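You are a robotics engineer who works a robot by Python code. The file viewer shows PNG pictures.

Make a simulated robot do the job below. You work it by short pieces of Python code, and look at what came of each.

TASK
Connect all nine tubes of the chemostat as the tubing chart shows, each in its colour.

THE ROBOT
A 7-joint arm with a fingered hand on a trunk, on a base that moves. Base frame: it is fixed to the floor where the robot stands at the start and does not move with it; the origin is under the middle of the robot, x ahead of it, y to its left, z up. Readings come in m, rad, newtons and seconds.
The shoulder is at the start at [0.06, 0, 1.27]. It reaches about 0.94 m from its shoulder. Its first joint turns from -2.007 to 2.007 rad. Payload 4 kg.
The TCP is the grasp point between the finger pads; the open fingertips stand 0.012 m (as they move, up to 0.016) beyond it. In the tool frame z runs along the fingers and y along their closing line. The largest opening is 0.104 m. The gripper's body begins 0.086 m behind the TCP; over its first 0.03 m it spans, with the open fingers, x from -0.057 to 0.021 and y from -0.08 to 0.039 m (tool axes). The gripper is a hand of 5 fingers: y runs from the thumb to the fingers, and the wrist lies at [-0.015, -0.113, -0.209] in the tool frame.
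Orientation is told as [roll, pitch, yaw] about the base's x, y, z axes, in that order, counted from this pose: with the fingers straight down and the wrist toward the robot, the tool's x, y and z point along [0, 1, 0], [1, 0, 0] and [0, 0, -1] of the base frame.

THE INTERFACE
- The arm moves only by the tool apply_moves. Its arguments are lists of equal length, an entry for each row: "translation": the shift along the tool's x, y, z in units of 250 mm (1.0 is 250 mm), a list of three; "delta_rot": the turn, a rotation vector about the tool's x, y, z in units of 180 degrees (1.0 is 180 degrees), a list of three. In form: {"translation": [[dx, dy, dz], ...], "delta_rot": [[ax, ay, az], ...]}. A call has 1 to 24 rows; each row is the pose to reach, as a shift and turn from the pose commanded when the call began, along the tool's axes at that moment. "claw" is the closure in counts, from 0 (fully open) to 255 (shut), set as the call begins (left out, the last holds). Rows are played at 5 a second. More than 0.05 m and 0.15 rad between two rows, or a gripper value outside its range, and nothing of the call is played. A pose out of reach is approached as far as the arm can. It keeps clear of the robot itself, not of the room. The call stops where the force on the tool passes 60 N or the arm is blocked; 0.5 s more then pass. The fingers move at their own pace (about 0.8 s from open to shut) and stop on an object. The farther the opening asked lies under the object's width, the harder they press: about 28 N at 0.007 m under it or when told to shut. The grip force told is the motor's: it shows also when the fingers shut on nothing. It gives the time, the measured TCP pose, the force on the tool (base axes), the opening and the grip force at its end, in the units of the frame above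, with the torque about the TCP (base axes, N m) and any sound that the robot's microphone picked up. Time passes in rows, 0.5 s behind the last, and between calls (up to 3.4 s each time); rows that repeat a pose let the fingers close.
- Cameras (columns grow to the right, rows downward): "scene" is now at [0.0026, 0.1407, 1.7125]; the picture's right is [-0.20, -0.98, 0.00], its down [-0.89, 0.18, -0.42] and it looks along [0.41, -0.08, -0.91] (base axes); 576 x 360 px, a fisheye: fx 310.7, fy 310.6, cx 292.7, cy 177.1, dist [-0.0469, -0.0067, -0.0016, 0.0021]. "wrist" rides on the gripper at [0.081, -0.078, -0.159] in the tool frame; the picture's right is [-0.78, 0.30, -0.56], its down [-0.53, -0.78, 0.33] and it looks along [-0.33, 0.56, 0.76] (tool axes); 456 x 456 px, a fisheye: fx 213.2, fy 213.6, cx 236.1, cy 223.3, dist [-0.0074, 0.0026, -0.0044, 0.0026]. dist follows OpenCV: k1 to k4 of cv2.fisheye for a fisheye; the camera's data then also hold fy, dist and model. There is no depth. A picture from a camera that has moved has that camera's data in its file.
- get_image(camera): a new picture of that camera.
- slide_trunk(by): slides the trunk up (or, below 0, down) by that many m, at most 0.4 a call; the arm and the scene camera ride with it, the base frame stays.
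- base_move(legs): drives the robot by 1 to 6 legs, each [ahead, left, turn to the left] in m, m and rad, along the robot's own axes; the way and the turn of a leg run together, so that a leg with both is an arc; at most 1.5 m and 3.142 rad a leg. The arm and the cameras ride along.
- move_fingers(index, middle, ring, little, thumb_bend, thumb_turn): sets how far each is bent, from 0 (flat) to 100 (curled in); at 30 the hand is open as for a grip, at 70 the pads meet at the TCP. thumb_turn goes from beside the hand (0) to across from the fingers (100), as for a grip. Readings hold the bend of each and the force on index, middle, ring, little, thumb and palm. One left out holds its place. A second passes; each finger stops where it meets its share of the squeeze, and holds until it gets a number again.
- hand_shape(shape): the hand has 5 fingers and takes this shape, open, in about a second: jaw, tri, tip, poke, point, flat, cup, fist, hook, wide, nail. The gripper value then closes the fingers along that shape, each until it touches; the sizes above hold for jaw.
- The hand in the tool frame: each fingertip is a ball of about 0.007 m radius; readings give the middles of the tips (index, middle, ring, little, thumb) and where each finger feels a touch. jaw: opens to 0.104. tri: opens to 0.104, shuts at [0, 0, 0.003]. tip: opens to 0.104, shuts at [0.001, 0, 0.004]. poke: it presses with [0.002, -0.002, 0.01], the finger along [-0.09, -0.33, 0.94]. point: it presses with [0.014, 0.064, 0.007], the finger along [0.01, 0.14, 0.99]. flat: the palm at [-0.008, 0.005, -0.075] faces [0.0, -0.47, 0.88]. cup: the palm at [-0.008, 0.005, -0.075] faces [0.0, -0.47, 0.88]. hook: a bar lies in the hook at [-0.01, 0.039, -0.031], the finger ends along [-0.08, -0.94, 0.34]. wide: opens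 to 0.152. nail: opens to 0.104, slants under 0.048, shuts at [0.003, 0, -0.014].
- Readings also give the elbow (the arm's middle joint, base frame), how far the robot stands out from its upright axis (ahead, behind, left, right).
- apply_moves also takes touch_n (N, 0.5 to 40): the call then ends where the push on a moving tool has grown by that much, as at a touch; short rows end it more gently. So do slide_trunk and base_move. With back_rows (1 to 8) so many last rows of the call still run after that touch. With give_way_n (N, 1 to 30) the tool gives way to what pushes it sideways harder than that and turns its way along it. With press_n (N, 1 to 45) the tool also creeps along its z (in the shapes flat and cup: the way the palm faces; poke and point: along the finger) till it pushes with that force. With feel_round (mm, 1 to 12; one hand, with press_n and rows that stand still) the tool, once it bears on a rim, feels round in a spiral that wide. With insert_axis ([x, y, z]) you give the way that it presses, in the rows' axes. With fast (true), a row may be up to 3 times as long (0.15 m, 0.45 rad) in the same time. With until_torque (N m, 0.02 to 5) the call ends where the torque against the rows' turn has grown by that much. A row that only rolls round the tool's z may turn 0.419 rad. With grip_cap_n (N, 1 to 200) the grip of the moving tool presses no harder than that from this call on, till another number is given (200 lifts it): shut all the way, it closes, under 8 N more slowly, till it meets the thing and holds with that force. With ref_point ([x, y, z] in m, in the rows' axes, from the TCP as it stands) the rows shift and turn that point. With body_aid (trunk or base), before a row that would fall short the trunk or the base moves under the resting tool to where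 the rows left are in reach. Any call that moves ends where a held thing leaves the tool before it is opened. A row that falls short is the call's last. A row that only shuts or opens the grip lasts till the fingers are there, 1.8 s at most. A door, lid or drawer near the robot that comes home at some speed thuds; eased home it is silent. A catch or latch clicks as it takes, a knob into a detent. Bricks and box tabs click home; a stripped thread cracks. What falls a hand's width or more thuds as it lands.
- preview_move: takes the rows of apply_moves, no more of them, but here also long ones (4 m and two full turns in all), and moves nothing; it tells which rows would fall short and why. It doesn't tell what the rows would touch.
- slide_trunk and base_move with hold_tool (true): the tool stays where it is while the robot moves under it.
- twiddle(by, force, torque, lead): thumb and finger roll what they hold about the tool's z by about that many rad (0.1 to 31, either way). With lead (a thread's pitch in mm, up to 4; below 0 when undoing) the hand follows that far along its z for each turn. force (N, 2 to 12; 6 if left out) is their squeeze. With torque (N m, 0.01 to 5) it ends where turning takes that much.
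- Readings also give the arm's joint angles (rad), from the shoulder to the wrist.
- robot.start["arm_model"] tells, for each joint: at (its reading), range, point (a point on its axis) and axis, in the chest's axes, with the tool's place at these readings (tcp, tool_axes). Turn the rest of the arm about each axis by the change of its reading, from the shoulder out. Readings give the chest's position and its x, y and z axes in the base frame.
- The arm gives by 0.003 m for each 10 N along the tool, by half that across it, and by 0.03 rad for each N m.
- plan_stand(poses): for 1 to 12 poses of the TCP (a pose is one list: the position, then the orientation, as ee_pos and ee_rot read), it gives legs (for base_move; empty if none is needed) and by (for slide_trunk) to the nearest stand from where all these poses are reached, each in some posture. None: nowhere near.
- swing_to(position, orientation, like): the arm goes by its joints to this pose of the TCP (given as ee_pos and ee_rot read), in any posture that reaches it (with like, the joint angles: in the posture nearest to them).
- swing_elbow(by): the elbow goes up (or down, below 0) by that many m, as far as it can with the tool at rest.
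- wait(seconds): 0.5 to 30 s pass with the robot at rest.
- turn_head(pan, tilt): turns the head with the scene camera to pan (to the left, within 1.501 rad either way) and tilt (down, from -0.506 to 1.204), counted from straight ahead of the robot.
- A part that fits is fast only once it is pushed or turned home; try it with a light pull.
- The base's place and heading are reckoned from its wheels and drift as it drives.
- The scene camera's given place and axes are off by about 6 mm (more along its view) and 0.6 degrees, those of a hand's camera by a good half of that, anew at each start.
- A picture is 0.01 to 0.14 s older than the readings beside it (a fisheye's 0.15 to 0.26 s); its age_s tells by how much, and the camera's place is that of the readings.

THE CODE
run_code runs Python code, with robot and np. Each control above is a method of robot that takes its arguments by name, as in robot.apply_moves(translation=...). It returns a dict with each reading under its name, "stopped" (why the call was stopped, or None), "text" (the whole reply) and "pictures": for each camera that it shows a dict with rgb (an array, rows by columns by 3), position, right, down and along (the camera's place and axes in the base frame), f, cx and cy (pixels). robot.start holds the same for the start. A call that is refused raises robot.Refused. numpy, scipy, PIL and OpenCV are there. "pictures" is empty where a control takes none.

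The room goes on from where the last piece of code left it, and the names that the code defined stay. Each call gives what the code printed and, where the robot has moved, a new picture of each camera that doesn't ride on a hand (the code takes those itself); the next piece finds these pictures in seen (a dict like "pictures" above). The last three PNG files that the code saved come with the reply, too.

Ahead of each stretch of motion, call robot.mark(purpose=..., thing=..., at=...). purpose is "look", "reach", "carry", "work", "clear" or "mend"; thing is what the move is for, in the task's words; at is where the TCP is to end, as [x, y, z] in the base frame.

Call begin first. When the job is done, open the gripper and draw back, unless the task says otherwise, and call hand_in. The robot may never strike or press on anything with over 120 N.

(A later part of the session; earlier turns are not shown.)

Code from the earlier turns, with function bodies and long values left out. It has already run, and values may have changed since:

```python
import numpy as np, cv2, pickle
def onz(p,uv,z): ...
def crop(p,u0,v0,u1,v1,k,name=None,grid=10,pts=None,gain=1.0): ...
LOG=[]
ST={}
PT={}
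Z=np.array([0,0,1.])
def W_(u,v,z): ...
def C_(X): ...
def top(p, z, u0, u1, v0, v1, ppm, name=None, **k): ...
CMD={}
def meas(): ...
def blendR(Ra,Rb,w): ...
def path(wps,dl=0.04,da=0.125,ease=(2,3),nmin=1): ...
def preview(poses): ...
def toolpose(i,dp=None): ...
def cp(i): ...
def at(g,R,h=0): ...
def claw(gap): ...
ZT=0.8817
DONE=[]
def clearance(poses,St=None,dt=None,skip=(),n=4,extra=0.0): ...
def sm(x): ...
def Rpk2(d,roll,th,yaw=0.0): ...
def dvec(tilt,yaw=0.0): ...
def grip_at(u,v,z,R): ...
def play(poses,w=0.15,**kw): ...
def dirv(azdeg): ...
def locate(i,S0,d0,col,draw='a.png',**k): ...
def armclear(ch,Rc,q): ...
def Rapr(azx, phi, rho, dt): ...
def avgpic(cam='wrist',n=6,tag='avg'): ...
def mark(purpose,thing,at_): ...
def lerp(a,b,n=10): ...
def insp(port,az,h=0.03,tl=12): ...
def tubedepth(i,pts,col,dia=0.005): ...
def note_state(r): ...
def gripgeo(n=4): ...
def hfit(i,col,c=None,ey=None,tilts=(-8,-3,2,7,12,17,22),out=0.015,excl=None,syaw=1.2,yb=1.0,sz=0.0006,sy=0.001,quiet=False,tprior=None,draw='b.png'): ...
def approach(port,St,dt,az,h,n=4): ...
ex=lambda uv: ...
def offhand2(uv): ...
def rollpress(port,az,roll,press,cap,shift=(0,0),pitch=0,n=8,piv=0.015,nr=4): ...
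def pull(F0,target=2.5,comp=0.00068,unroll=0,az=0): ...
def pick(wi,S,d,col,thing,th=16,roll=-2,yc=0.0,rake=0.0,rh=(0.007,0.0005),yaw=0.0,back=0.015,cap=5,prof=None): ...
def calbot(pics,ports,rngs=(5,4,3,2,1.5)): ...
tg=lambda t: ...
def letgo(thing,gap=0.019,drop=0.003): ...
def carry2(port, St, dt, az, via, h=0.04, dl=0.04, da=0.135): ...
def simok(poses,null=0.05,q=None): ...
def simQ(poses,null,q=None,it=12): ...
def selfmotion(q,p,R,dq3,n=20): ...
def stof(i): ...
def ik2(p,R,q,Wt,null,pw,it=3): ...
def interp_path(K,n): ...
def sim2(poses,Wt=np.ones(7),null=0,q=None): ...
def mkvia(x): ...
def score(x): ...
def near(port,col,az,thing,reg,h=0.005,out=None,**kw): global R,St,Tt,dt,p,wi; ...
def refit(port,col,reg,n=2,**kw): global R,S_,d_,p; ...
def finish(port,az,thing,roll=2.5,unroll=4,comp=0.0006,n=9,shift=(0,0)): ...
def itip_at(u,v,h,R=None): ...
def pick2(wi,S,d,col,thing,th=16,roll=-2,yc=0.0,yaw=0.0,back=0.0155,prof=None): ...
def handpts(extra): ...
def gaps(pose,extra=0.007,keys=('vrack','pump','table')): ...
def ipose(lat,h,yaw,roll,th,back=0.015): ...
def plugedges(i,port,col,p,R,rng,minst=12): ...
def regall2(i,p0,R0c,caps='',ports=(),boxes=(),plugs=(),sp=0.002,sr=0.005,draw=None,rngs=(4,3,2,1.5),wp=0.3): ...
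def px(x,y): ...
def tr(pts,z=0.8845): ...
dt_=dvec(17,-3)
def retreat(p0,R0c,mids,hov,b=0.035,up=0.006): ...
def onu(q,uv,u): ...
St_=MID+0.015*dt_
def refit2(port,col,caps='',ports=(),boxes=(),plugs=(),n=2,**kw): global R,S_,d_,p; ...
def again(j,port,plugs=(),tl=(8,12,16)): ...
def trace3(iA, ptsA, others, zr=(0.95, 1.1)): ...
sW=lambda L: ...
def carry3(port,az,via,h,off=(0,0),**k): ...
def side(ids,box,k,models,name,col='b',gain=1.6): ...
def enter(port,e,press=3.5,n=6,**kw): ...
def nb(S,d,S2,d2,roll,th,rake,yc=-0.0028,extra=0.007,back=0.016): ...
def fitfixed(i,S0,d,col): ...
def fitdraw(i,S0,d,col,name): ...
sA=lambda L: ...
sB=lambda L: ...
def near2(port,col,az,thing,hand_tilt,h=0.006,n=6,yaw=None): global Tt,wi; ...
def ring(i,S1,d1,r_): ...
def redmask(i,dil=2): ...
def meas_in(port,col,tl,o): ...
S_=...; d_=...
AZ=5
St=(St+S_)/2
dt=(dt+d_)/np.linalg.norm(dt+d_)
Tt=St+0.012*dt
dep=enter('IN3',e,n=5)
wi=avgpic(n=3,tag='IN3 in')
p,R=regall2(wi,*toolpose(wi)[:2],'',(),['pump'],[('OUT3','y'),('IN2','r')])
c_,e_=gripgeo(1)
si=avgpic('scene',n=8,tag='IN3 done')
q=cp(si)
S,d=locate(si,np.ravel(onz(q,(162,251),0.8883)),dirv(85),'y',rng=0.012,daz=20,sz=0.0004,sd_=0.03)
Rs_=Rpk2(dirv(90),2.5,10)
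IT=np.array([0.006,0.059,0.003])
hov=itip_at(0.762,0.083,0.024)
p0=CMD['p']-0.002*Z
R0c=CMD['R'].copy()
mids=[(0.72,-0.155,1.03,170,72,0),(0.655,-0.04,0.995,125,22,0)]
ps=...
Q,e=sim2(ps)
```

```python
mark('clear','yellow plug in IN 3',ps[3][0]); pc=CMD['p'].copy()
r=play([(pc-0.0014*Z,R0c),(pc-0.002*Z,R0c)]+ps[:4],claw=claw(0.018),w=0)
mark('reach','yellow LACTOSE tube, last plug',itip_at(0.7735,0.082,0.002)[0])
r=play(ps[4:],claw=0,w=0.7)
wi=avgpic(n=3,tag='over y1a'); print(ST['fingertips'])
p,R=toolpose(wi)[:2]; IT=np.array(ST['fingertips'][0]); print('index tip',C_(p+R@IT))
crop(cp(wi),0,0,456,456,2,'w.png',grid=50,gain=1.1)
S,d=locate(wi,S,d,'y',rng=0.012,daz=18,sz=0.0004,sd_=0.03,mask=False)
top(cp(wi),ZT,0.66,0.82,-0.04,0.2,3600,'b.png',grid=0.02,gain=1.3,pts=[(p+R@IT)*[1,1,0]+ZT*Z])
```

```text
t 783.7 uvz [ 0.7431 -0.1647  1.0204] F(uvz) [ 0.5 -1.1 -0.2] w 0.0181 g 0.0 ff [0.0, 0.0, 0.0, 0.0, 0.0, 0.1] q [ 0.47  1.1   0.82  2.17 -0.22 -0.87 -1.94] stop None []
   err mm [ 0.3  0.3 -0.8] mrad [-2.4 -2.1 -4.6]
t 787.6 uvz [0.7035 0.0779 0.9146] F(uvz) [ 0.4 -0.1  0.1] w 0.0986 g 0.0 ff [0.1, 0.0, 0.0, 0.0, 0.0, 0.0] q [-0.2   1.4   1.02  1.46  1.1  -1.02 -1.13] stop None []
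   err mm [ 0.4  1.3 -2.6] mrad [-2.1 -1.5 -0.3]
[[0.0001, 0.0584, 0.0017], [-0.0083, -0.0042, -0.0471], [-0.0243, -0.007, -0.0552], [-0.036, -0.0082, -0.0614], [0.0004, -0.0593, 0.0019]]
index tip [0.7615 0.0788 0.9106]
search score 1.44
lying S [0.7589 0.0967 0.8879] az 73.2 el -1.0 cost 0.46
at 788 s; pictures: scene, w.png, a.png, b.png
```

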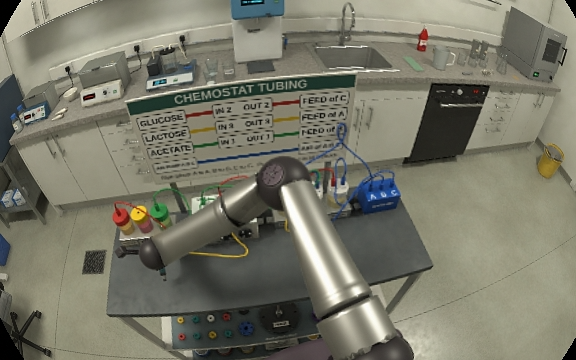

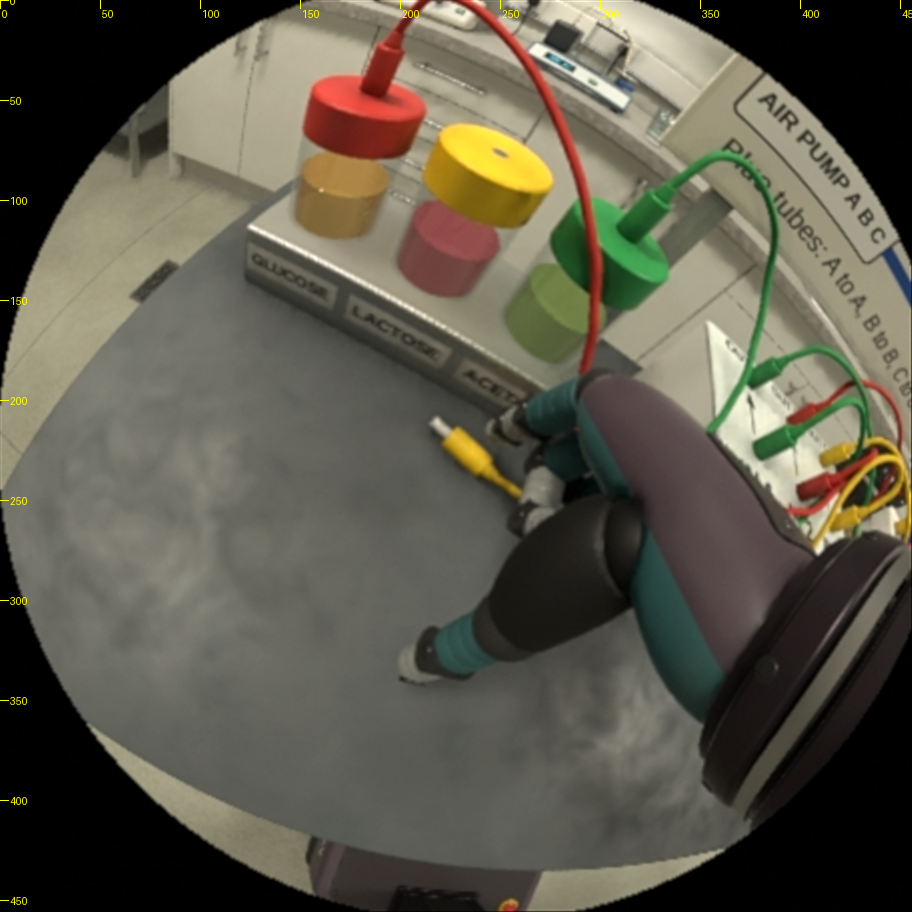

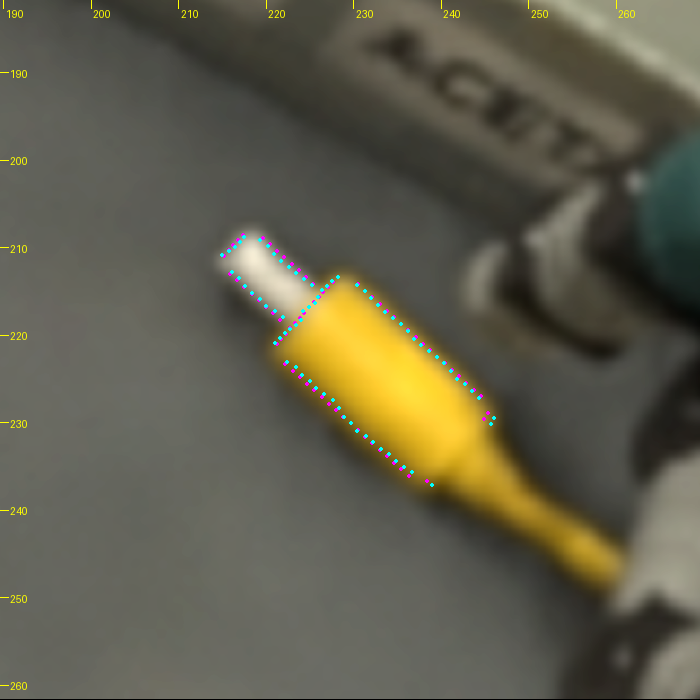

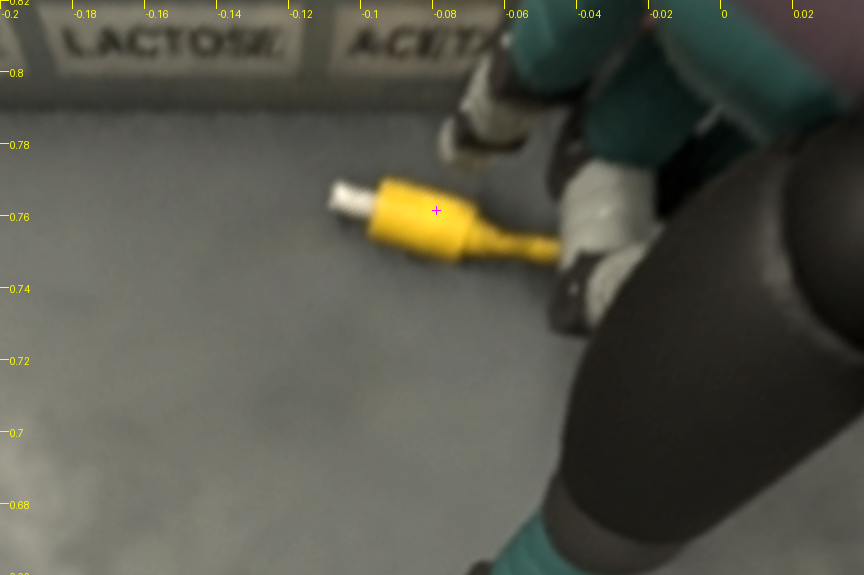

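```python
CMD['p']=p.copy(); CMD['R']=blendR(CMD['R'],R,0.5); Rs_=CMD['R'].copy()
poses=[itip_at(0.768,0.080,0.018),itip_at(0.7722,0.0805,0.012),itip_at(0.7725,0.0805,0.006),itip_at(0.771,0.0805,0.002)]
poses+=[itip_at(0.771-0.0395*sm(f),0.0805+0.003*f,0.0015) for f in np.linspace(0,1,8)[1:]]
mark('work','draw the last yellow plug away from the bottle rack',poses[-1][0])
r=play(poses,touch_n=3,w=0)
p,R=meas(); print('index tip',C_(p+R@IT),r.get('touch'))
wi=avgpic(n=3,tag='swept y1a')
S,d=locate(wi,W_(0.719,0.099,0.8883),dirv(85),'y',rng=0.018,daz=24,sz=0.0004,sd_=0.03,mask=False)
crop(cp(wi),0,0,456,456,2,'w.png',grid=50,gain=1.1)
top(cp(wi),ZT,0.66,0.82,-0.04,0.2,3600,'b.png',grid=0.02,gain=1.3,pts=[(p+R@IT)*[1,1,0]+ZT*Z])
```

```text
t 790.8 uvz [0.6739 0.0819 0.8946] F(uvz) [-0.3  0.6 -0.4] w 0.0986 g 0.1 ff [0.1, 0.1, 0.1, 0.0, 0.1, 0.0] q [-0.22  1.42  1.01  1.52  1.05 -1.05 -1.04] stop None []
   err mm [ 0.6 -1.2  0.3] mrad [ 2.6 -0.8 -1. ]
index tip [0.7321 0.0823 0.8906] None
search score 1.35
lying S [0.7208 0.1003 0.888 ] az 77.5 el -0.7 cost 0.72
at 791 s; pictures: scene, a.png, w.png, b.png
```

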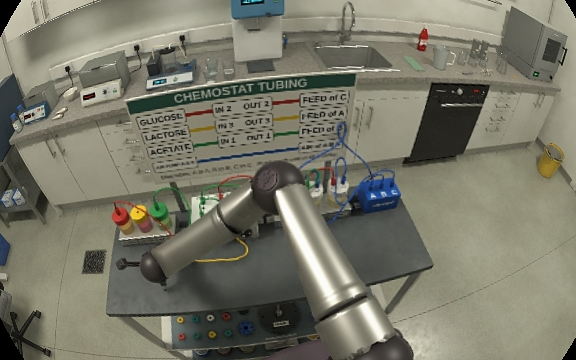

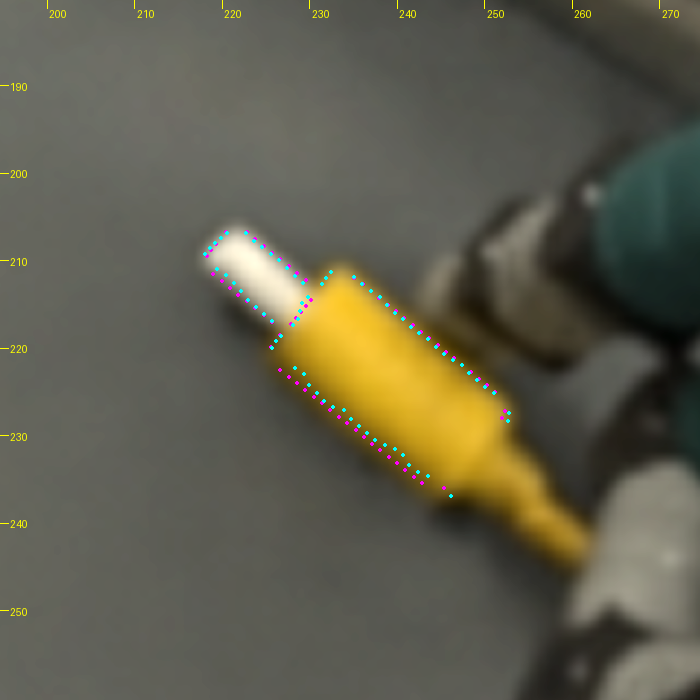

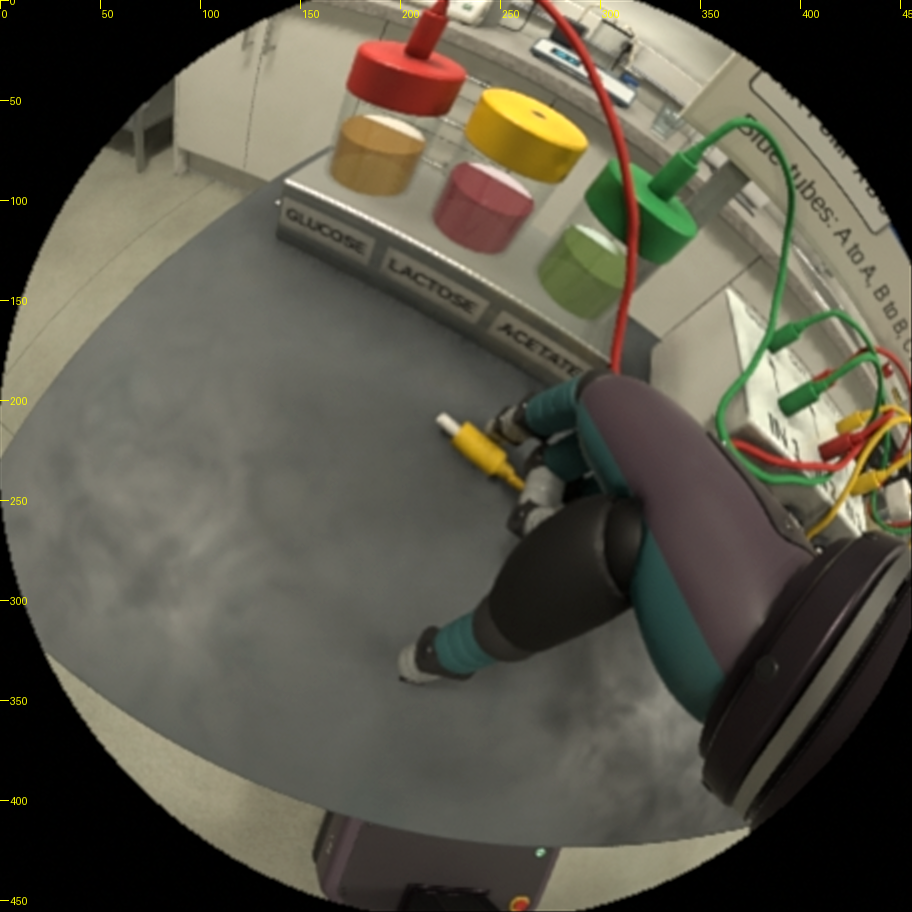

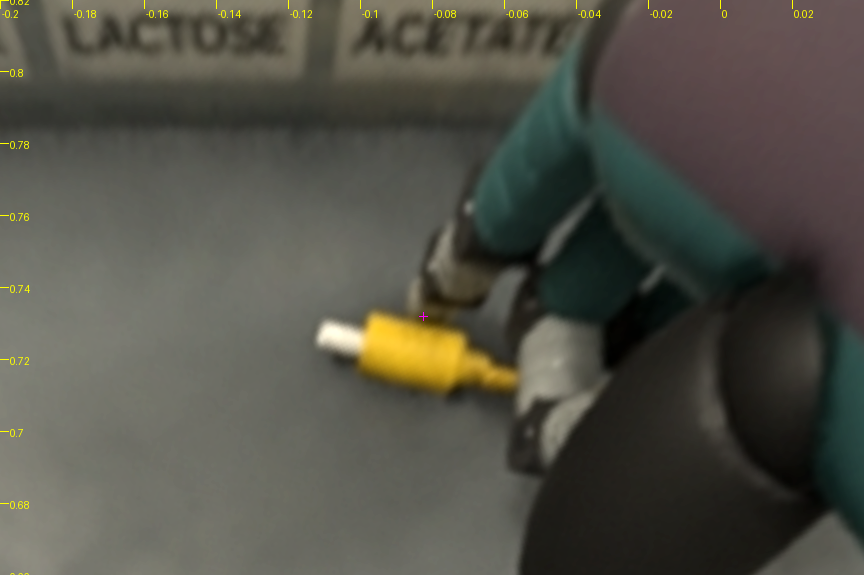

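```python
S[2]=0.8883; d=d*[1,1,0]; d/=np.linalg.norm(d)
Rp=Rpk2(d,-1.5,17); g=S-0.016*d; g[2]=0.8888; hov=at(g-0.0028*Rp[:,1]*[1,1,0],Rp,0.027)
print(gaps(at(g-0.0043*Rp[:,1]*[1,1,0],Rp,-0.001),keys=('brack','pump','table')))
mark('reach','yellow LACTOSE tube, last plug',at(g,Rp)[0])
R0c=CMD['R'].copy()
r=play([itip_at(0.735,0.0832,0.005,R0c),itip_at(0.741,0.082,0.016,blendR(R0c,Rp,0.15))],w=0)
p0,R0c=CMD['p'].copy(),CMD['R'].copy()
r=play([(p0+(hov[0]-p0)*f+0.006*np.sin(np.pi*f)*Z,blendR(R0c,Rp,f)) for f in (0.2,0.5,0.8,0.96,1)],claw=claw(0.018),w=0.7)
wi=avgpic(n=3,tag='hover y1a'); crop(cp(wi),0,0,456,456,2,'w.png',grid=50,gain=1.1)
S,d=locate(wi,S,d,'y',rng=0.012,daz=18,sz=0.0004,sd_=0.03); print(ST['fingertips'])
```

```text
['brack/ipip 20', 'pump/palm 47', 'table/itip -1', 'vA/palm 312']
t 791.7 uvz [0.6832 0.0824 0.9099] F(uvz) [-0.3 -0.2 -0.1] w 0.0986 g 0.1 ff [0.0, 0.0, 0.0, 0.0, 0.1, 0.0] q [-0.22  1.4   1.02  1.51  1.06 -1.06 -1.03] stop None []
   err mm [ 0.6 -1.1  1.8] mrad [ 0.7 -0.5  0.3]
t 793.2 uvz [0.7152 0.0867 0.9032] F(uvz) [-0.9  0.7 -0.8] w 0.0277 g 0.1 ff [0.1, 0.0, 0.0, 0.0, 0.1, 0.0] q [-0.25  1.44  1.    1.44  0.97 -1.11 -0.8 ] stop None []
   err mm [-0.9 -0.1  2. ] mrad [ 2.2  0.5 -4.4]
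search score 1.47
lying S [0.7208 0.1005 0.8878] az 76.9 el -1.6 cost 0.48
[[0.002, 0.0203, -0.0144], [-0.0077, -0.0045, -0.0483], [-0.0247, -0.0076, -0.0562], [-0.036, -0.0082, -0.0614], [0.0026, -0.0211, -0.0149]]
at 793 s; pictures: scene, w.png, a.png
```

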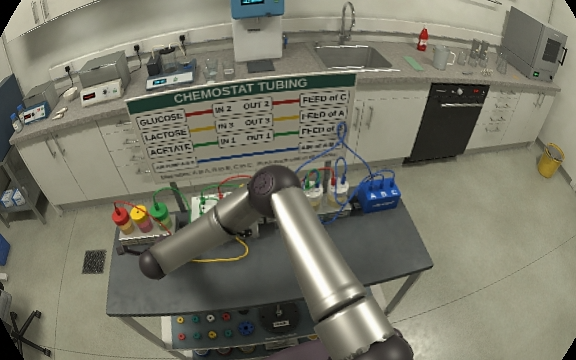

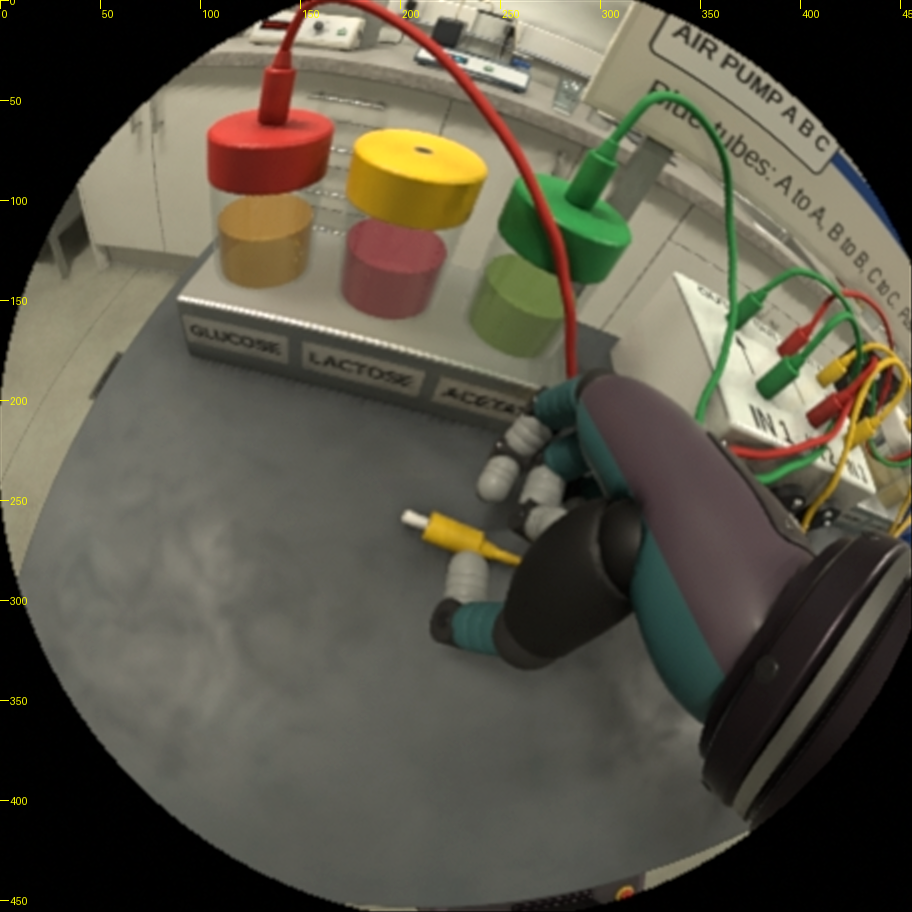

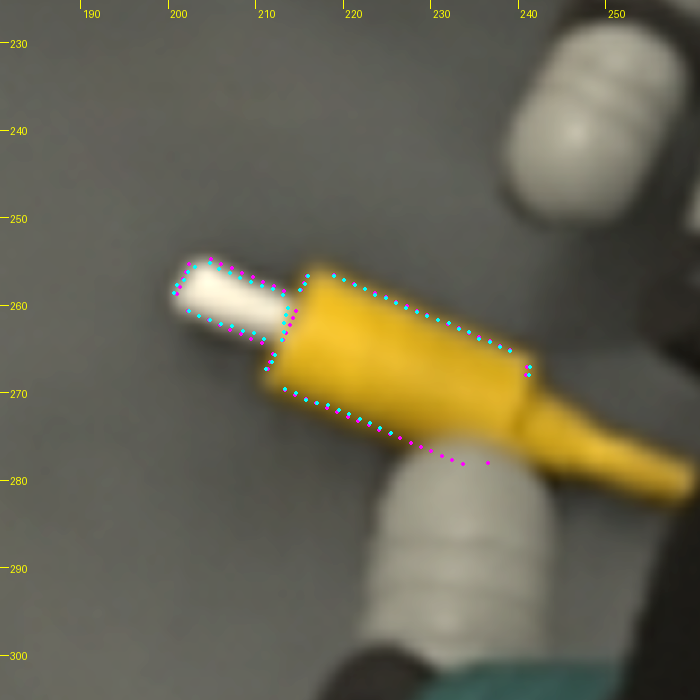

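```python
wi=avgpic(n=3,tag='hover y1a 2'); S,d=locate(wi,S,d,'y',rng=0.006,daz=9,sz=0.0004,sd_=0.03); S[2]=0.8883
res=pick(wi,S,d,'y','yellow LACTOSE tube, last plug',th=17,roll=-1.5,yc=-0.0028,rake=0.002,back=0.016)
if res: wi,St,dt=res
crop(cp(wi),0,0,456,456,2,'w.png',grid=50,gain=1.1)
```

```text
search score 1.46
lying S [0.7208 0.1005 0.8878] az 76.9 el -1.6 cost 0.50
t 796.3 uvz [0.7146 0.0867 0.8732] F(uvz) [ 0.5 -0.7  1.4] w 0.0185 g 0.0 ff [0.0, 0.1, 0.0, 0.0, 1.5, 0.0] q [-0.26  1.51  0.98  1.41  0.91 -1.09 -0.77] stop stopped in row 10: the force on the tool changed by as much as was asked; the commanded pose now lies on the row's line, as far along as the tool got ['touch: [-, -, -, -, [-0.0022, -0.0185, -0.007]]', "stopped in row 10: the force on the tool changed by as much as was asked; the commanded pose now lies on the row's line, as far along as the tool got"]
pinch centre off goal mm [ 0.6 -0.9 -1. ] [None, None, None, None, [-0.0022, -0.0185, -0.007]]
t 798.6 uvz [0.7145 0.0871 0.8736] F(uvz) [-0.2 -0.9  3.8] w 0.009 g 4.5 ff [4.9, 0.1, 0.0, 0.0, 7.6, 0.0] q [-0.26  1.51  0.98  1.4   0.91 -1.09 -0.77] stop None ['mean force: [-0.07, -0.5, 3.72]', 'touch: [[0.0029, 0.0062, -0.0136], -, -, -, [0.0008, -0.0107, -0.0132]]']
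[0.0031, 0.0112, -0.0142] [0.0028, -0.0133, -0.0164] [[0.0029, 0.0062, -0.0136], None, None, None, [0.0008, -0.0107, -0.0132]]
contact middle [  1.8  -2.2 -13.4]
  start 17: tilt 23.1 yaw -1.4 out 17.5 tip [29.1 -1.4 -1.2] prior [ 2.7 -0.6  0.1  1.4] score 0.76
  start 21: tilt 23.1 yaw -1.5 out 17.6 tip [29.2 -1.5 -1.2] prior [ 2.7 -0.6  0.1  1.4] score 0.74
best tilt 23.1 yaw -1.5 tip [29.2 -1.5 -1.2] score 0.74
at 799 s; pictures: scene, a.png, b.png, w.png
```

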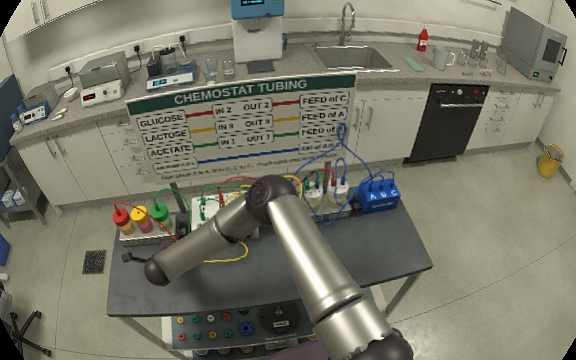

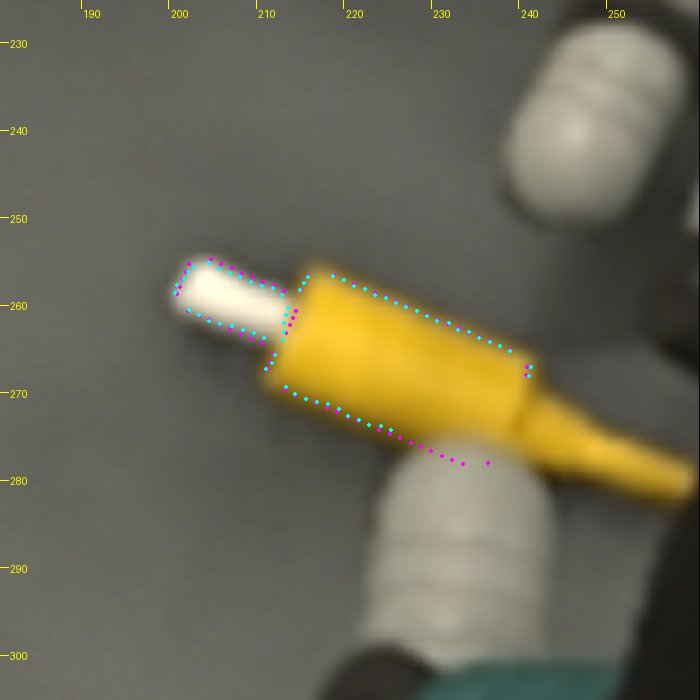

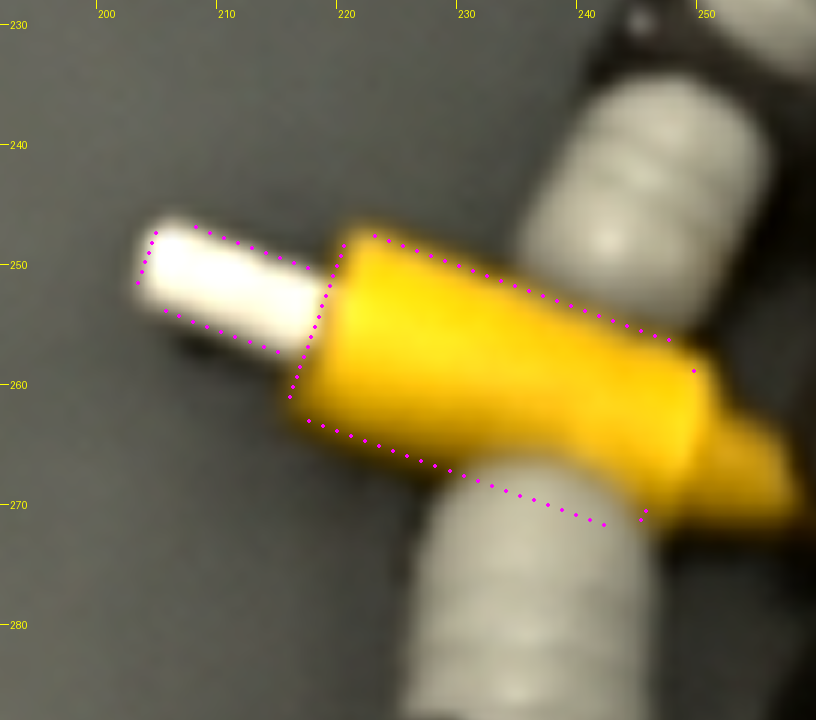

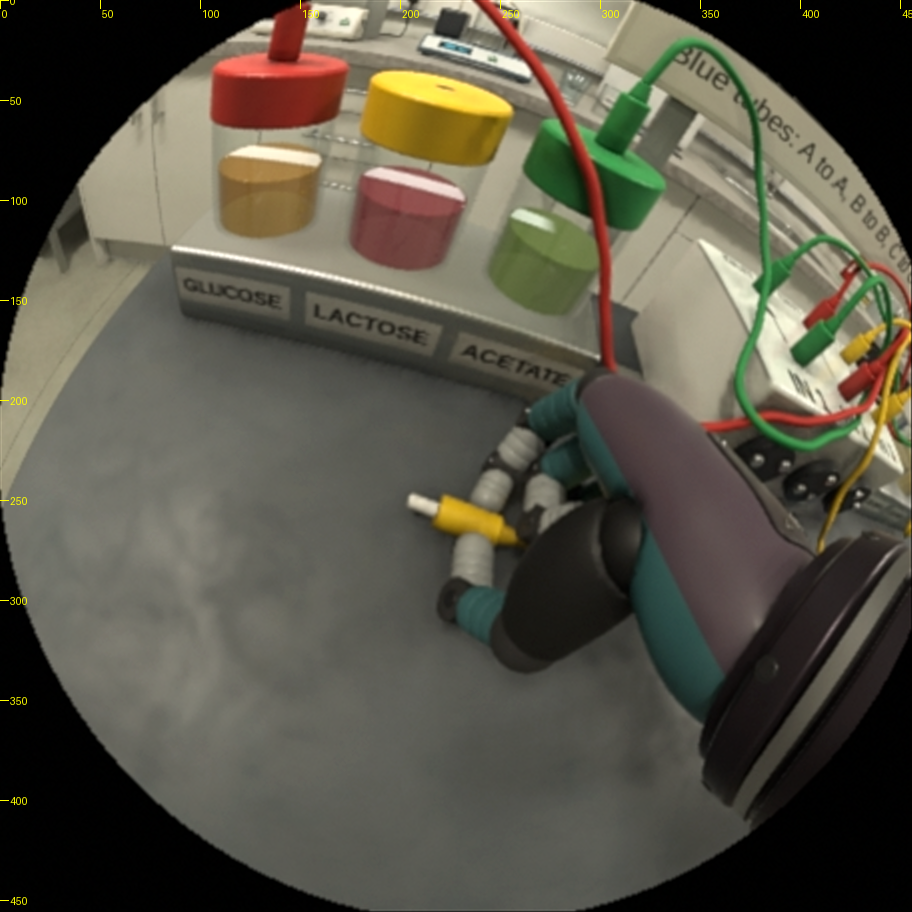

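```python
ids={LOG[j]['tag']+'/'+LOG[j]['cam']:j for j in range(len(LOG)-22,len(LOG))}; print(ids)
iA=ids['hover y1a 2/wrist']; iB=ids['hover y1b/wrist']
ptsA=[(146,12),(155,3),(175,1),(195,8),(220,27),(240,52),(258,78),(272,105),(281,135),(285,160)]
try: trace3(iA,ptsA,[(iB,[(343,89),(352,80),(365,76),(380,85),(393,104),(403,130),(408,160),(409,190),(403,220),(395,245)])],zr=(0.93,1.1))
except Exception as e: print(repr(e))
```

```text
{'ACE hover/wrist': 322, 'ACE hover/scene': 323, 'ACE near/wrist': 324, 'ACE near2/wrist': 325, 'ACE set/wrist': 326, 'ACE righted/wrist': 327, 'ACE home/wrist': 328, 'ACE pulled/wrist': 329, 'ACE done/scene': 330, 'hover y1b/wrist': 331, 'hover y1b/scene': 332, 'shut yellow LACTOSE tube, front plug/wrist': 333, 'IN3 hover/wrist': 334, 'IN3 hover/scene': 335, 'IN3 near/wrist': 336, 'IN3 in/wrist': 337, 'IN3 done/scene': 338, 'over y1a/wrist': 339, 'swept y1a/wrist': 340, 'hover y1a/wrist': 341, 'hover y1a 2/wrist': 342, 'shut yellow LACTOSE tube, last plug/wrist': 343}
AttributeError("'list' object has no attribute 'items'")
at 799 s; pictures: none, as the robot has not moved
```

```python
RT=trace3(iA,ptsA,{iB:[(343,89),(352,80),(365,76),(380,85),(393,104),(403,130),(408,160),(409,190),(403,220),(395,245)],
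   332:[(114,202),(120,201.5),(128,203.5),(138,208),(148,214),(160,224),(170,234)]},zr=(0.96,1.085))
for az in (-5,0,5,10,15):
    print(az,end=' '); clearance([insp('LAC',az,-0.012,15)],n=5)
```

```text
[0.828 0.215 1.051] res 2.9
[0.817 0.204 1.06 ] res 4.5
[0.821 0.191 1.063] res 1.6
[0.832 0.177 1.059] res 2.3
[0.825 0.153 1.048] res 1.7
[0.815 0.132 1.034] res 0.5
[0.809 0.113 1.02 ] res 0.5
[0.803 0.096 1.005] res 1.1
[0.797 0.079 0.985] res 1.4
[0.789 0.067 0.968] res 1.2
-5 clearance: ['bL/itip row0 9mm', 'bA/tprox row0 12mm', 'bG/imid row0 13mm', 'plug GLU/ipip row0 15mm', 'plug ACE/tprox row0 20mm']
0 clearance: ['bL/itip row0 9mm', 'bA/tprox row0 12mm', 'bG/imid row0 13mm', 'plug ACE/tprox row0 18mm', 'plug GLU/ipip row0 20mm']
5 clearance: ['bL/itip row0 9mm', 'bA/tprox row0 11mm', 'bG/imid row0 15mm', 'plug ACE/tprox row0 17mm', 'plug GLU/ipip row0 24mm']
10 clearance: ['bL/itip row0 9mm', 'bA/tprox row0 11mm', 'bG/idip row0 16mm', 'plug ACE/tmcp row0 16mm', 'plug GLU/imid row0 27mm']
15 clearance: ['bL/itip row0 9mm', 'bA/tprox row0 11mm', 'plug ACE/tmcp row0 12mm', 'bG/idip row0 17mm', 'plug GLU/imid row0 31mm']
at 799 s; pictures: none, as the robot has not moved
```

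```python
AZ=9; dtr=dvec(18,-2.5); Str=np.array([0.003,-0.0015,-0.0125])+0.0165*dtr; print(Str+0.012*dtr, St_+0.012*dt_)
via=[(0.07,0.7145,0.087,0.893,79,1,2),(0.27,0.68,0.115,0.955,120,6,1),(0.5,0.675,0.15,1.012,172,26,0),(0.72,0.725,0.157,1.043,193,68,0),(0.88,0.795,0.152,1.045,190,88,0)]
poses=carry3('LAC',AZ,via,h=0.016,dl=0.035,da=0.135); print(len(poses))
clearance(poses,Str,dtr,n=7); Q,e=sim2(poses); print(np.round(Q[::2],2),e); pv=preview(poses)
for p_,R_ in poses[-9:]: print(np.round(C_(p_+R_@(Str+0.012*dtr)),3))
```

```text
[ 0.0301 -0.0027 -0.0037] [ 0.0293 -0.0031 -0.0066]
start [79.9  0.1  2.4] end mismatch 0.0 0.0
27
clearance: ['table/plug row0 7mm', 'bL/plugtip row24 15mm', 'plug ACE/tprox row26 19mm', 'brack/ipip row0 26mm', 'plug GLU/imid row26 29mm', 'bA/tprox row26 37mm', 'bG/plugtip row26 40mm']
[[-0.26  1.51  0.98  1.4   0.91 -1.09 -0.77]
 [-0.25  1.46  1.01  1.42  0.99 -1.12 -0.85]
 [-0.2   1.39  1.03  1.5   1.   -0.98 -1.06]
 [-0.17  1.35  1.04  1.52  1.05 -0.82 -1.32]
 [-0.15  1.31  1.04  1.5   1.2  -0.68 -1.67]
 [-0.16  1.29  1.06  1.44  1.42 -0.6  -2.11]
 [-0.16  1.3   1.12  1.38  1.59 -0.6  -2.55]
 [-0.16  1.32  1.17  1.35  1.66 -0.63 -2.88]
 [-0.17  1.28  1.16  1.39  1.58 -0.59 -3.  ]
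 [-0.17  1.22  1.09  1.46  1.34 -0.48 -2.97]
 [-0.15  1.24  1.08  1.53  0.86 -0.46 -2.74]
 [-0.09  1.39  1.16  1.55  0.36 -0.59 -2.63]
 [-0.07  1.54  1.19  1.45 -0.02 -0.66 -2.58]
 [-0.08  1.56  1.2   1.33 -0.08 -0.59 -2.57]] 1.7357019173873165e-11
24 rows; every row is in reach
fingertips at the last pose, as now bent (base frame): [[0.716, 0.457, 1.047], [0.691, 0.426, 1.07], [0.692, 0.423, 1.087], [0.69, 0.42, 1.1], [0.727, 0.436, 1.047]]
[0.674 0.151 1.022]
[0.686 0.151 1.022]
[0.701 0.151 1.022]
[0.721 0.151 1.02 ]
[0.746 0.15  1.019]
[0.78  0.149 1.018]
[0.806 0.148 1.018]
[0.824 0.148 1.018]
[0.832 0.148 1.018]
at 799 s; pictures: scene
```

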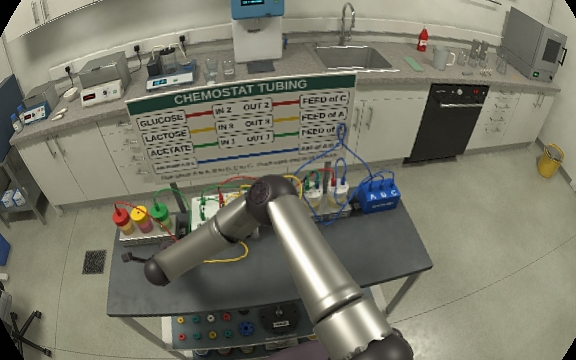

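```python
am=robot.start['arm_model']; print([j['range'] for j in (am['joints'] if 'joints' in am else am) if isinstance(j,dict)] or am)
ch=np.array(ST['chest position']); Rc=np.array(ST['chest axes']).T
print(C_(np.array(ST['elbow'])) if 'elbow' in ST else ST.keys())
for qq in Q[[0,10,16,22,-1]]: print(armclear(ch,Rc,qq))
print(pv['text'] if isinstance(pv,dict) else pv)
for via in ([(0.07,0.7145,0.087,0.893,79,1,2),(0.27,0.68,0.115,0.955,115,10,1),(0.5,0.675,0.15,1.012,160,36,0),(0.72,0.725,0.157,1.043,186,72,0),(0.88,0.795,0.152,1.045,189,88,0)],):
    poses=carry3('LAC',AZ,via,h=0.016,dl=0.037,da=0.145); print(len(poses)); Q,e=sim2(poses); print(np.round(Q[::2],2),e)
```

```text
{'at': [0.37786, 0.05428, -0.11606, 2.13698, 0.70564, 0.46373, -1.05313], 'range': [[-1.95477, 1.95477], [-0.31416, 2.70526], [-2.56563, 2.56563], [0.03491, 2.6529], [-2.86234, 2.86234], [-2.00713, 2.00713], [-3.00197, 3.00197]], 'point': [[0.0592, -0.0004, -0.0998], [0.0591, -0.0004, 0.0002], [0.0643, -0.0025, 0.105], [0.0765, -0.0075, 0.3497], [0.1566, -0.051, 0.2846], [0.3269, -0.1435, 0.1464], [0.369, -0.1435, 0.0905]], 'axis': [[0.0007, 0.0003, -1.0], [0.3689, 0.9295, 0.0005], [0.0497, -0.0203, 0.9986], [0.4738, 0.8806, -0.0057], [0.7153, -0.3886, -0.5807], [0.6937, 0.4945, 0.5236], [0.6024, 0.0001, -0.7982]], 'slides': [False, False, False, False, False, False, False], 'tcp': [0.4405, -0.1285, -0.0627], 'tool_axes': [[0.0002, 1.0, 0.0002], [1.0, -0.0002, 0.0007], [0.0007, 0.0002, -1.0]]}
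[ 0.5909 -0.2588  1.2574]
0.12992548964960698
0.24682986173613158
0.2868839765752363
0.22710185521001663
0.17832976111478144
every row is in reach
fingertips at the last pose, as now bent (base frame): [[0.716, 0.457, 1.047], [0.691, 0.426, 1.07], [0.692, 0.423, 1.087], [0.69, 0.42, 1.1], [0.727, 0.436, 1.047]]
start [79.9  0.1  2.4] end mismatch 0.0 0.0
23
[[-0.26  1.51  0.98  1.4   0.91 -1.09 -0.77]
 [-0.26  1.45  1.01  1.42  1.   -1.12 -0.86]
 [-0.22  1.38  1.03  1.49  1.04 -0.99 -1.13]
 [-0.21  1.33  1.04  1.49  1.12 -0.87 -1.44]
 [-0.23  1.28  1.05  1.45  1.24 -0.8  -1.81]
 [-0.26  1.25  1.05  1.42  1.31 -0.76 -2.13]
 [-0.29  1.21  1.04  1.43  1.29 -0.73 -2.35]
 [-0.3   1.17  0.99  1.49  1.14 -0.67 -2.44]
 [-0.29  1.15  0.95  1.54  0.84 -0.63 -2.4 ]
 [-0.24  1.21  0.95  1.57  0.42 -0.66 -2.32]
 [-0.19  1.35  0.94  1.46 -0.01 -0.7  -2.26]
 [-0.18  1.4   0.95  1.33 -0.11 -0.61 -2.23]] 3.5191900305305587e-11
at 799 s; pictures: none, as the robot has not moved
```

```python
via=[(0.07,0.7145,0.087,0.893,79,1,2),(0.27,0.68,0.118,0.955,118,8,1),(0.5,0.675,0.155,1.012,166,31,0),(0.72,0.725,0.158,1.043,189,70,0),(0.88,0.795,0.152,1.045,189,88,0)]
poses=carry3('LAC',AZ,via,h=0.016,off=(-0.002,0),dl=0.037,da=0.147); print(len(poses)); Q,e=sim2(poses); print(Q[:,6].min()); clearance(poses,Str,dtr,n=4)
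assert len(poses)<=24 and Q[:,6].min()>-2.85
mark('carry','yellow tube to LACTOSE',insp('LAC',AZ,-0.012)[0])
r=play(poses,claw=255,grip_cap_n=13,w=0.7)
wi=avgpic(n=4,tag='LAC hover'); crop(cp(wi),100,100,340,360,4,'w.png',grid=50,gain=1.1)
St,dt=hfit(wi,'y',*gripgeo(2),tilts=(-30,-18,-6,2,10,18,26,34),out=0.0165)
si=avgpic('scene',n=4,tag='LAC hover'); crop(cp(si),100,160,400,330,3,'a.png',grid=20,gain=1.2)
```

```text
start [79.9  0.1  2.4] end mismatch 0.0 0.0
24
-2.689614985230503
clearance: ['table/plug row0 8mm', 'bL/plugtip row21 15mm', 'plug ACE/tprox row23 19mm', 'brack/ipip row0 26mm']
t 804.0 uvz [0.8413 0.1509 1.0465] F(uvz) [ 0.1  0.4 -0.8] w 0.0084 g 6.2 ff [5.3, 0.0, 0.1, 0.1, 5.4, 0.0] q [-0.12  1.48  1.09  1.32 -0.09 -0.58 -2.42] stop None ['touch: [[0.0039, 0.0059, -0.0145], -, -, -, [0.0029, -0.0071, -0.0156]]']
   err mm [-0.7  0.   0.7] mrad [-5.8  1.4 -0. ]
  start -30: tilt -15.3 yaw 2.8 out 11.2 tip [ 24.8  -0.2 -19.9] prior [ 1.2 -0.6  0.   0. ] score 1.54
  start -18: tilt -14.6 yaw 2.8 out 15.1 tip [ 28.7  -0.  -20.6] prior [ 1.2 -0.6  0.1  0. ] score 1.39
  start -6: tilt 4.5 yaw 3.5 out 18.2 tip [ 32.6  -0.  -11. ] prior [0.8 0.3 1.5 0. ] score 0.57
  start 2: tilt 4.6 yaw 3.6 out 18.2 tip [ 32.6   0.  -10.9] prior [0.7 0.2 1.6 0. ] score 0.56
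  start 10: tilt 4.6 yaw 3.5 out 18.1 tip [ 32.5  -0.  -10.9] prior [0.8 0.3 1.5 0. ] score 0.57
  start 18: tilt 25.5 yaw 0.7 out 17.3 tip [29.1 -2.4 -1. ] prior [-0.1 -0.   0.2  0. ] score 1.59
  start 26: tilt 25.4 yaw 0.5 out 16.3 tip [28.2 -2.4 -1.3] prior [0.  0.2 0.  0. ] score 1.64
  start 34: tilt 34.5 yaw 0.1 out 15.7 tip [25.5 -0.9  2. ] prior [ 1.7 -0.4  0.1  0. ] score 1.48
best tilt 4.6 yaw 3.6 tip [ 32.6   0.  -10.9] score 0.56
at 810 s; pictures: scene, w.png, b.png, a.png
```

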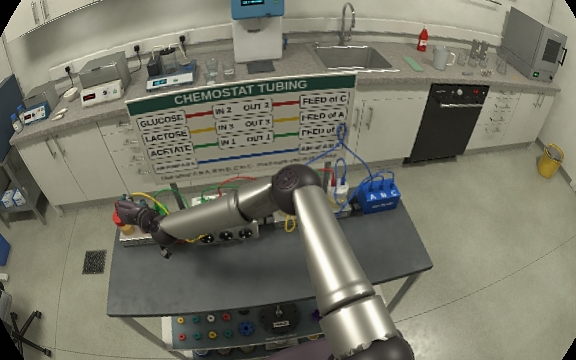

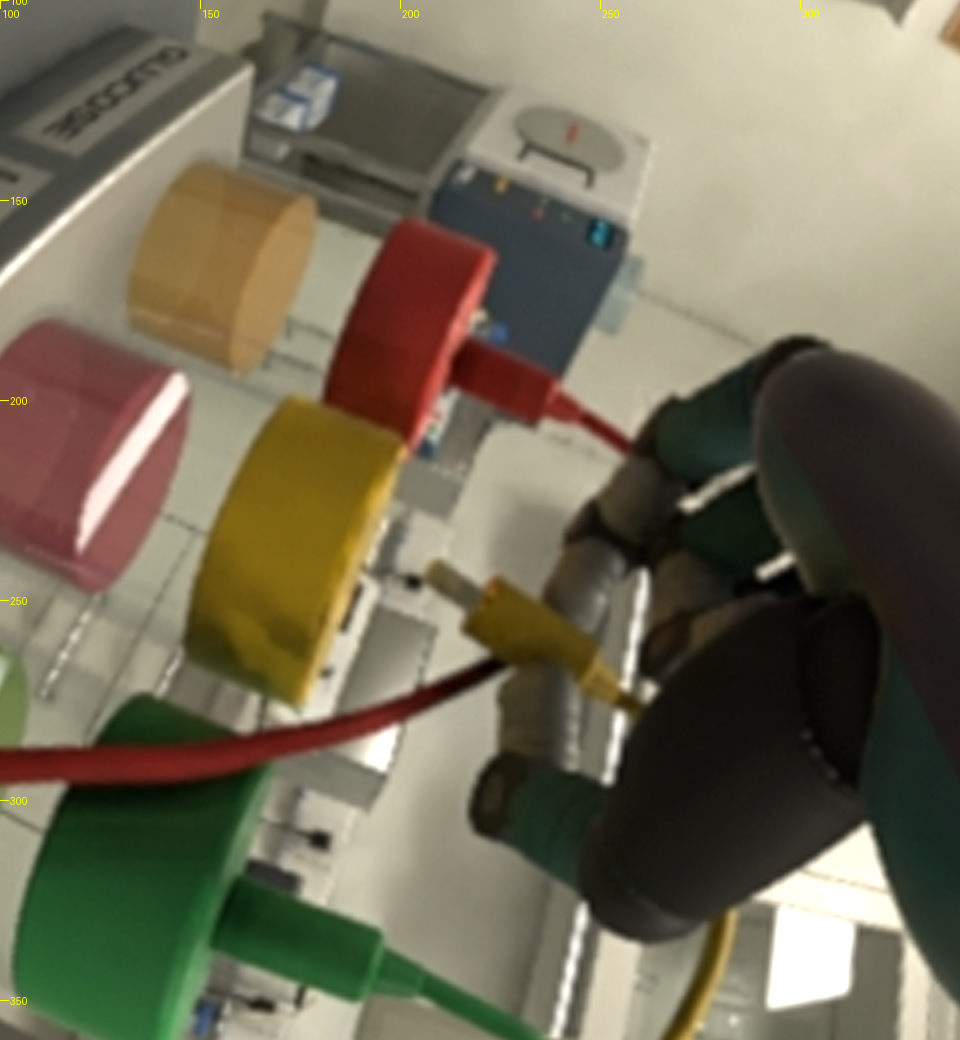

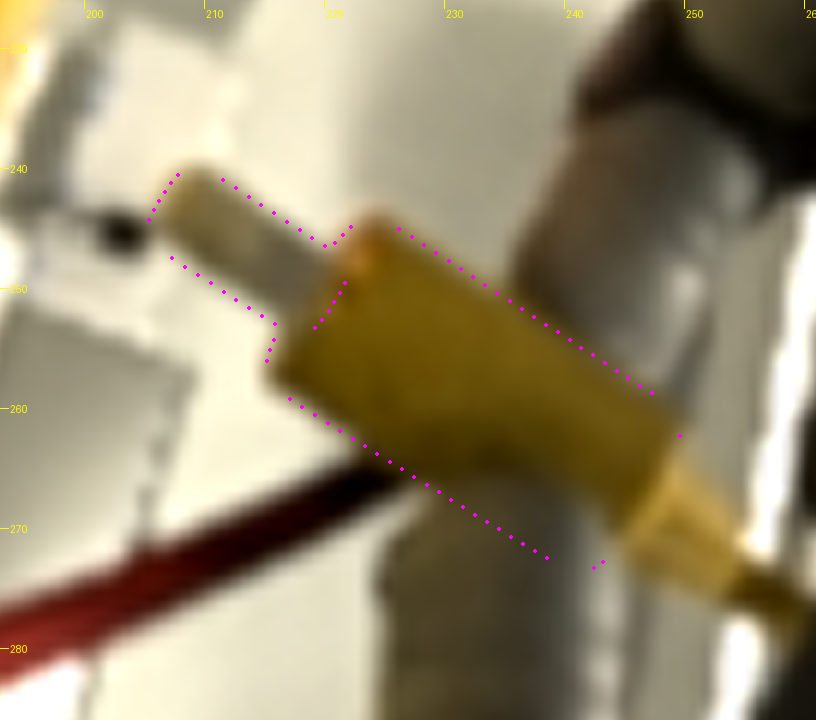

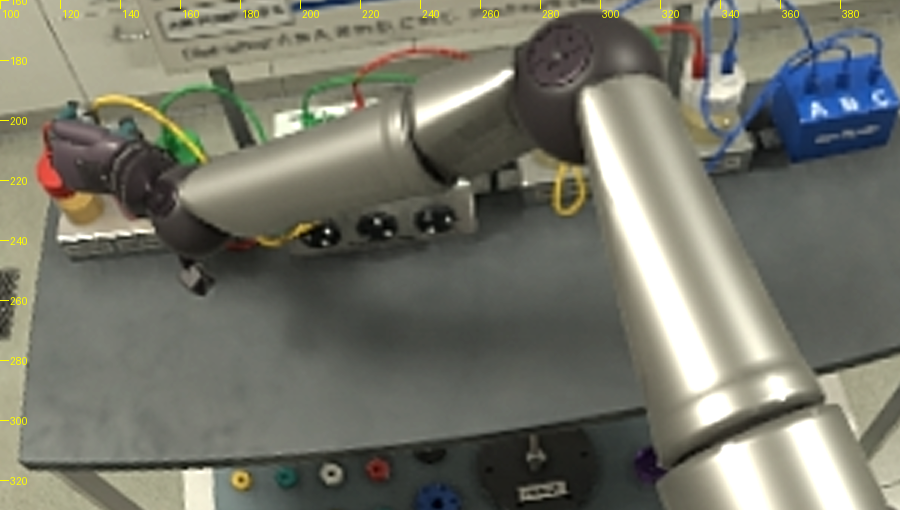

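```python
LM=('GLE',(),[],[('GLU','r'),('ACE','g')])
p,R=regall2(wi,CMD['p'],CMD['R'],*LM,draw='c.png')
print('tip-port',C_(p+R@(St+0.012*dt)-PT['LAC'])*1000,C_(R@dt))
r=near2('LAC','y',AZ,'yellow tube into LACTOSE',4.0,h=0.006,n=4,yaw=2.5)
refit2('LAC','y',*LM)
```

```text
regall2 shift [ 0.3  0.2 -1.7] mrad [  2.4 -13.   12. ] sd [0.15 0.11 0.08] cost 0.66 n 188 {}
tip-port [-7.3925  2.4326 12.8361] [-0.2192  0.0796 -0.9724]
clearance: ['plug ACE/tprox row5 16mm', 'bL/idip row5 18mm', 'bA/tprox row5 21mm', 'bG/imid row5 22mm']
plug dir [ 0.0069  0.0214 -0.9997]
t 812.1 uvz [0.843  0.1502 1.0422] F(uvz) [-0.7  0.3  0.2] w 0.0081 g 5.9 ff [5.1, 0.0, 0.1, 0.0, 4.7, 0.0] q [-0.14  1.54  1.04  1.3  -0.32 -0.71 -2.43] stop None ['touch: [[0.0039, 0.0055, -0.0144], -, -, -, [0.0022, -0.0068, -0.0147]]']
   err mm [ 0.6 -0.3  0.9] mrad [-2.7  7.7 -5.6]
regall2 shift [-0.6  0.1  0.8] mrad [-0.9 -7.8 11.4] sd [0.16 0.15 0.17] cost 0.70 n 146 {}
[  3.2  -0.6 -14.8] [-0.008  1.     0.027]
  start 0: tilt 9.3 yaw 1.9 out 17.0 tip [31.8 -1.4 -8.8] prior [-0.5  1.   0.5  0. ] score 0.87
  start 4: tilt 10.2 yaw 2.2 out 16.9 tip [31.6 -1.2 -8.4] prior [-0.5  1.   0.9  0. ] score 0.91
  start 7: tilt 10.5 yaw 2.4 out 16.9 tip [31.5 -1.2 -8.3] prior [-0.5  0.8  1.   0. ] score 0.89
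best tilt 9.3 yaw 1.9 tip [31.8 -1.4 -8.8] score 0.87
tip-port [ 2.0468 -1.0771  7.4014] [ 0.1     0.0042 -0.995 ]
at 812 s; pictures: scene, w.png, a.png, b.png
```

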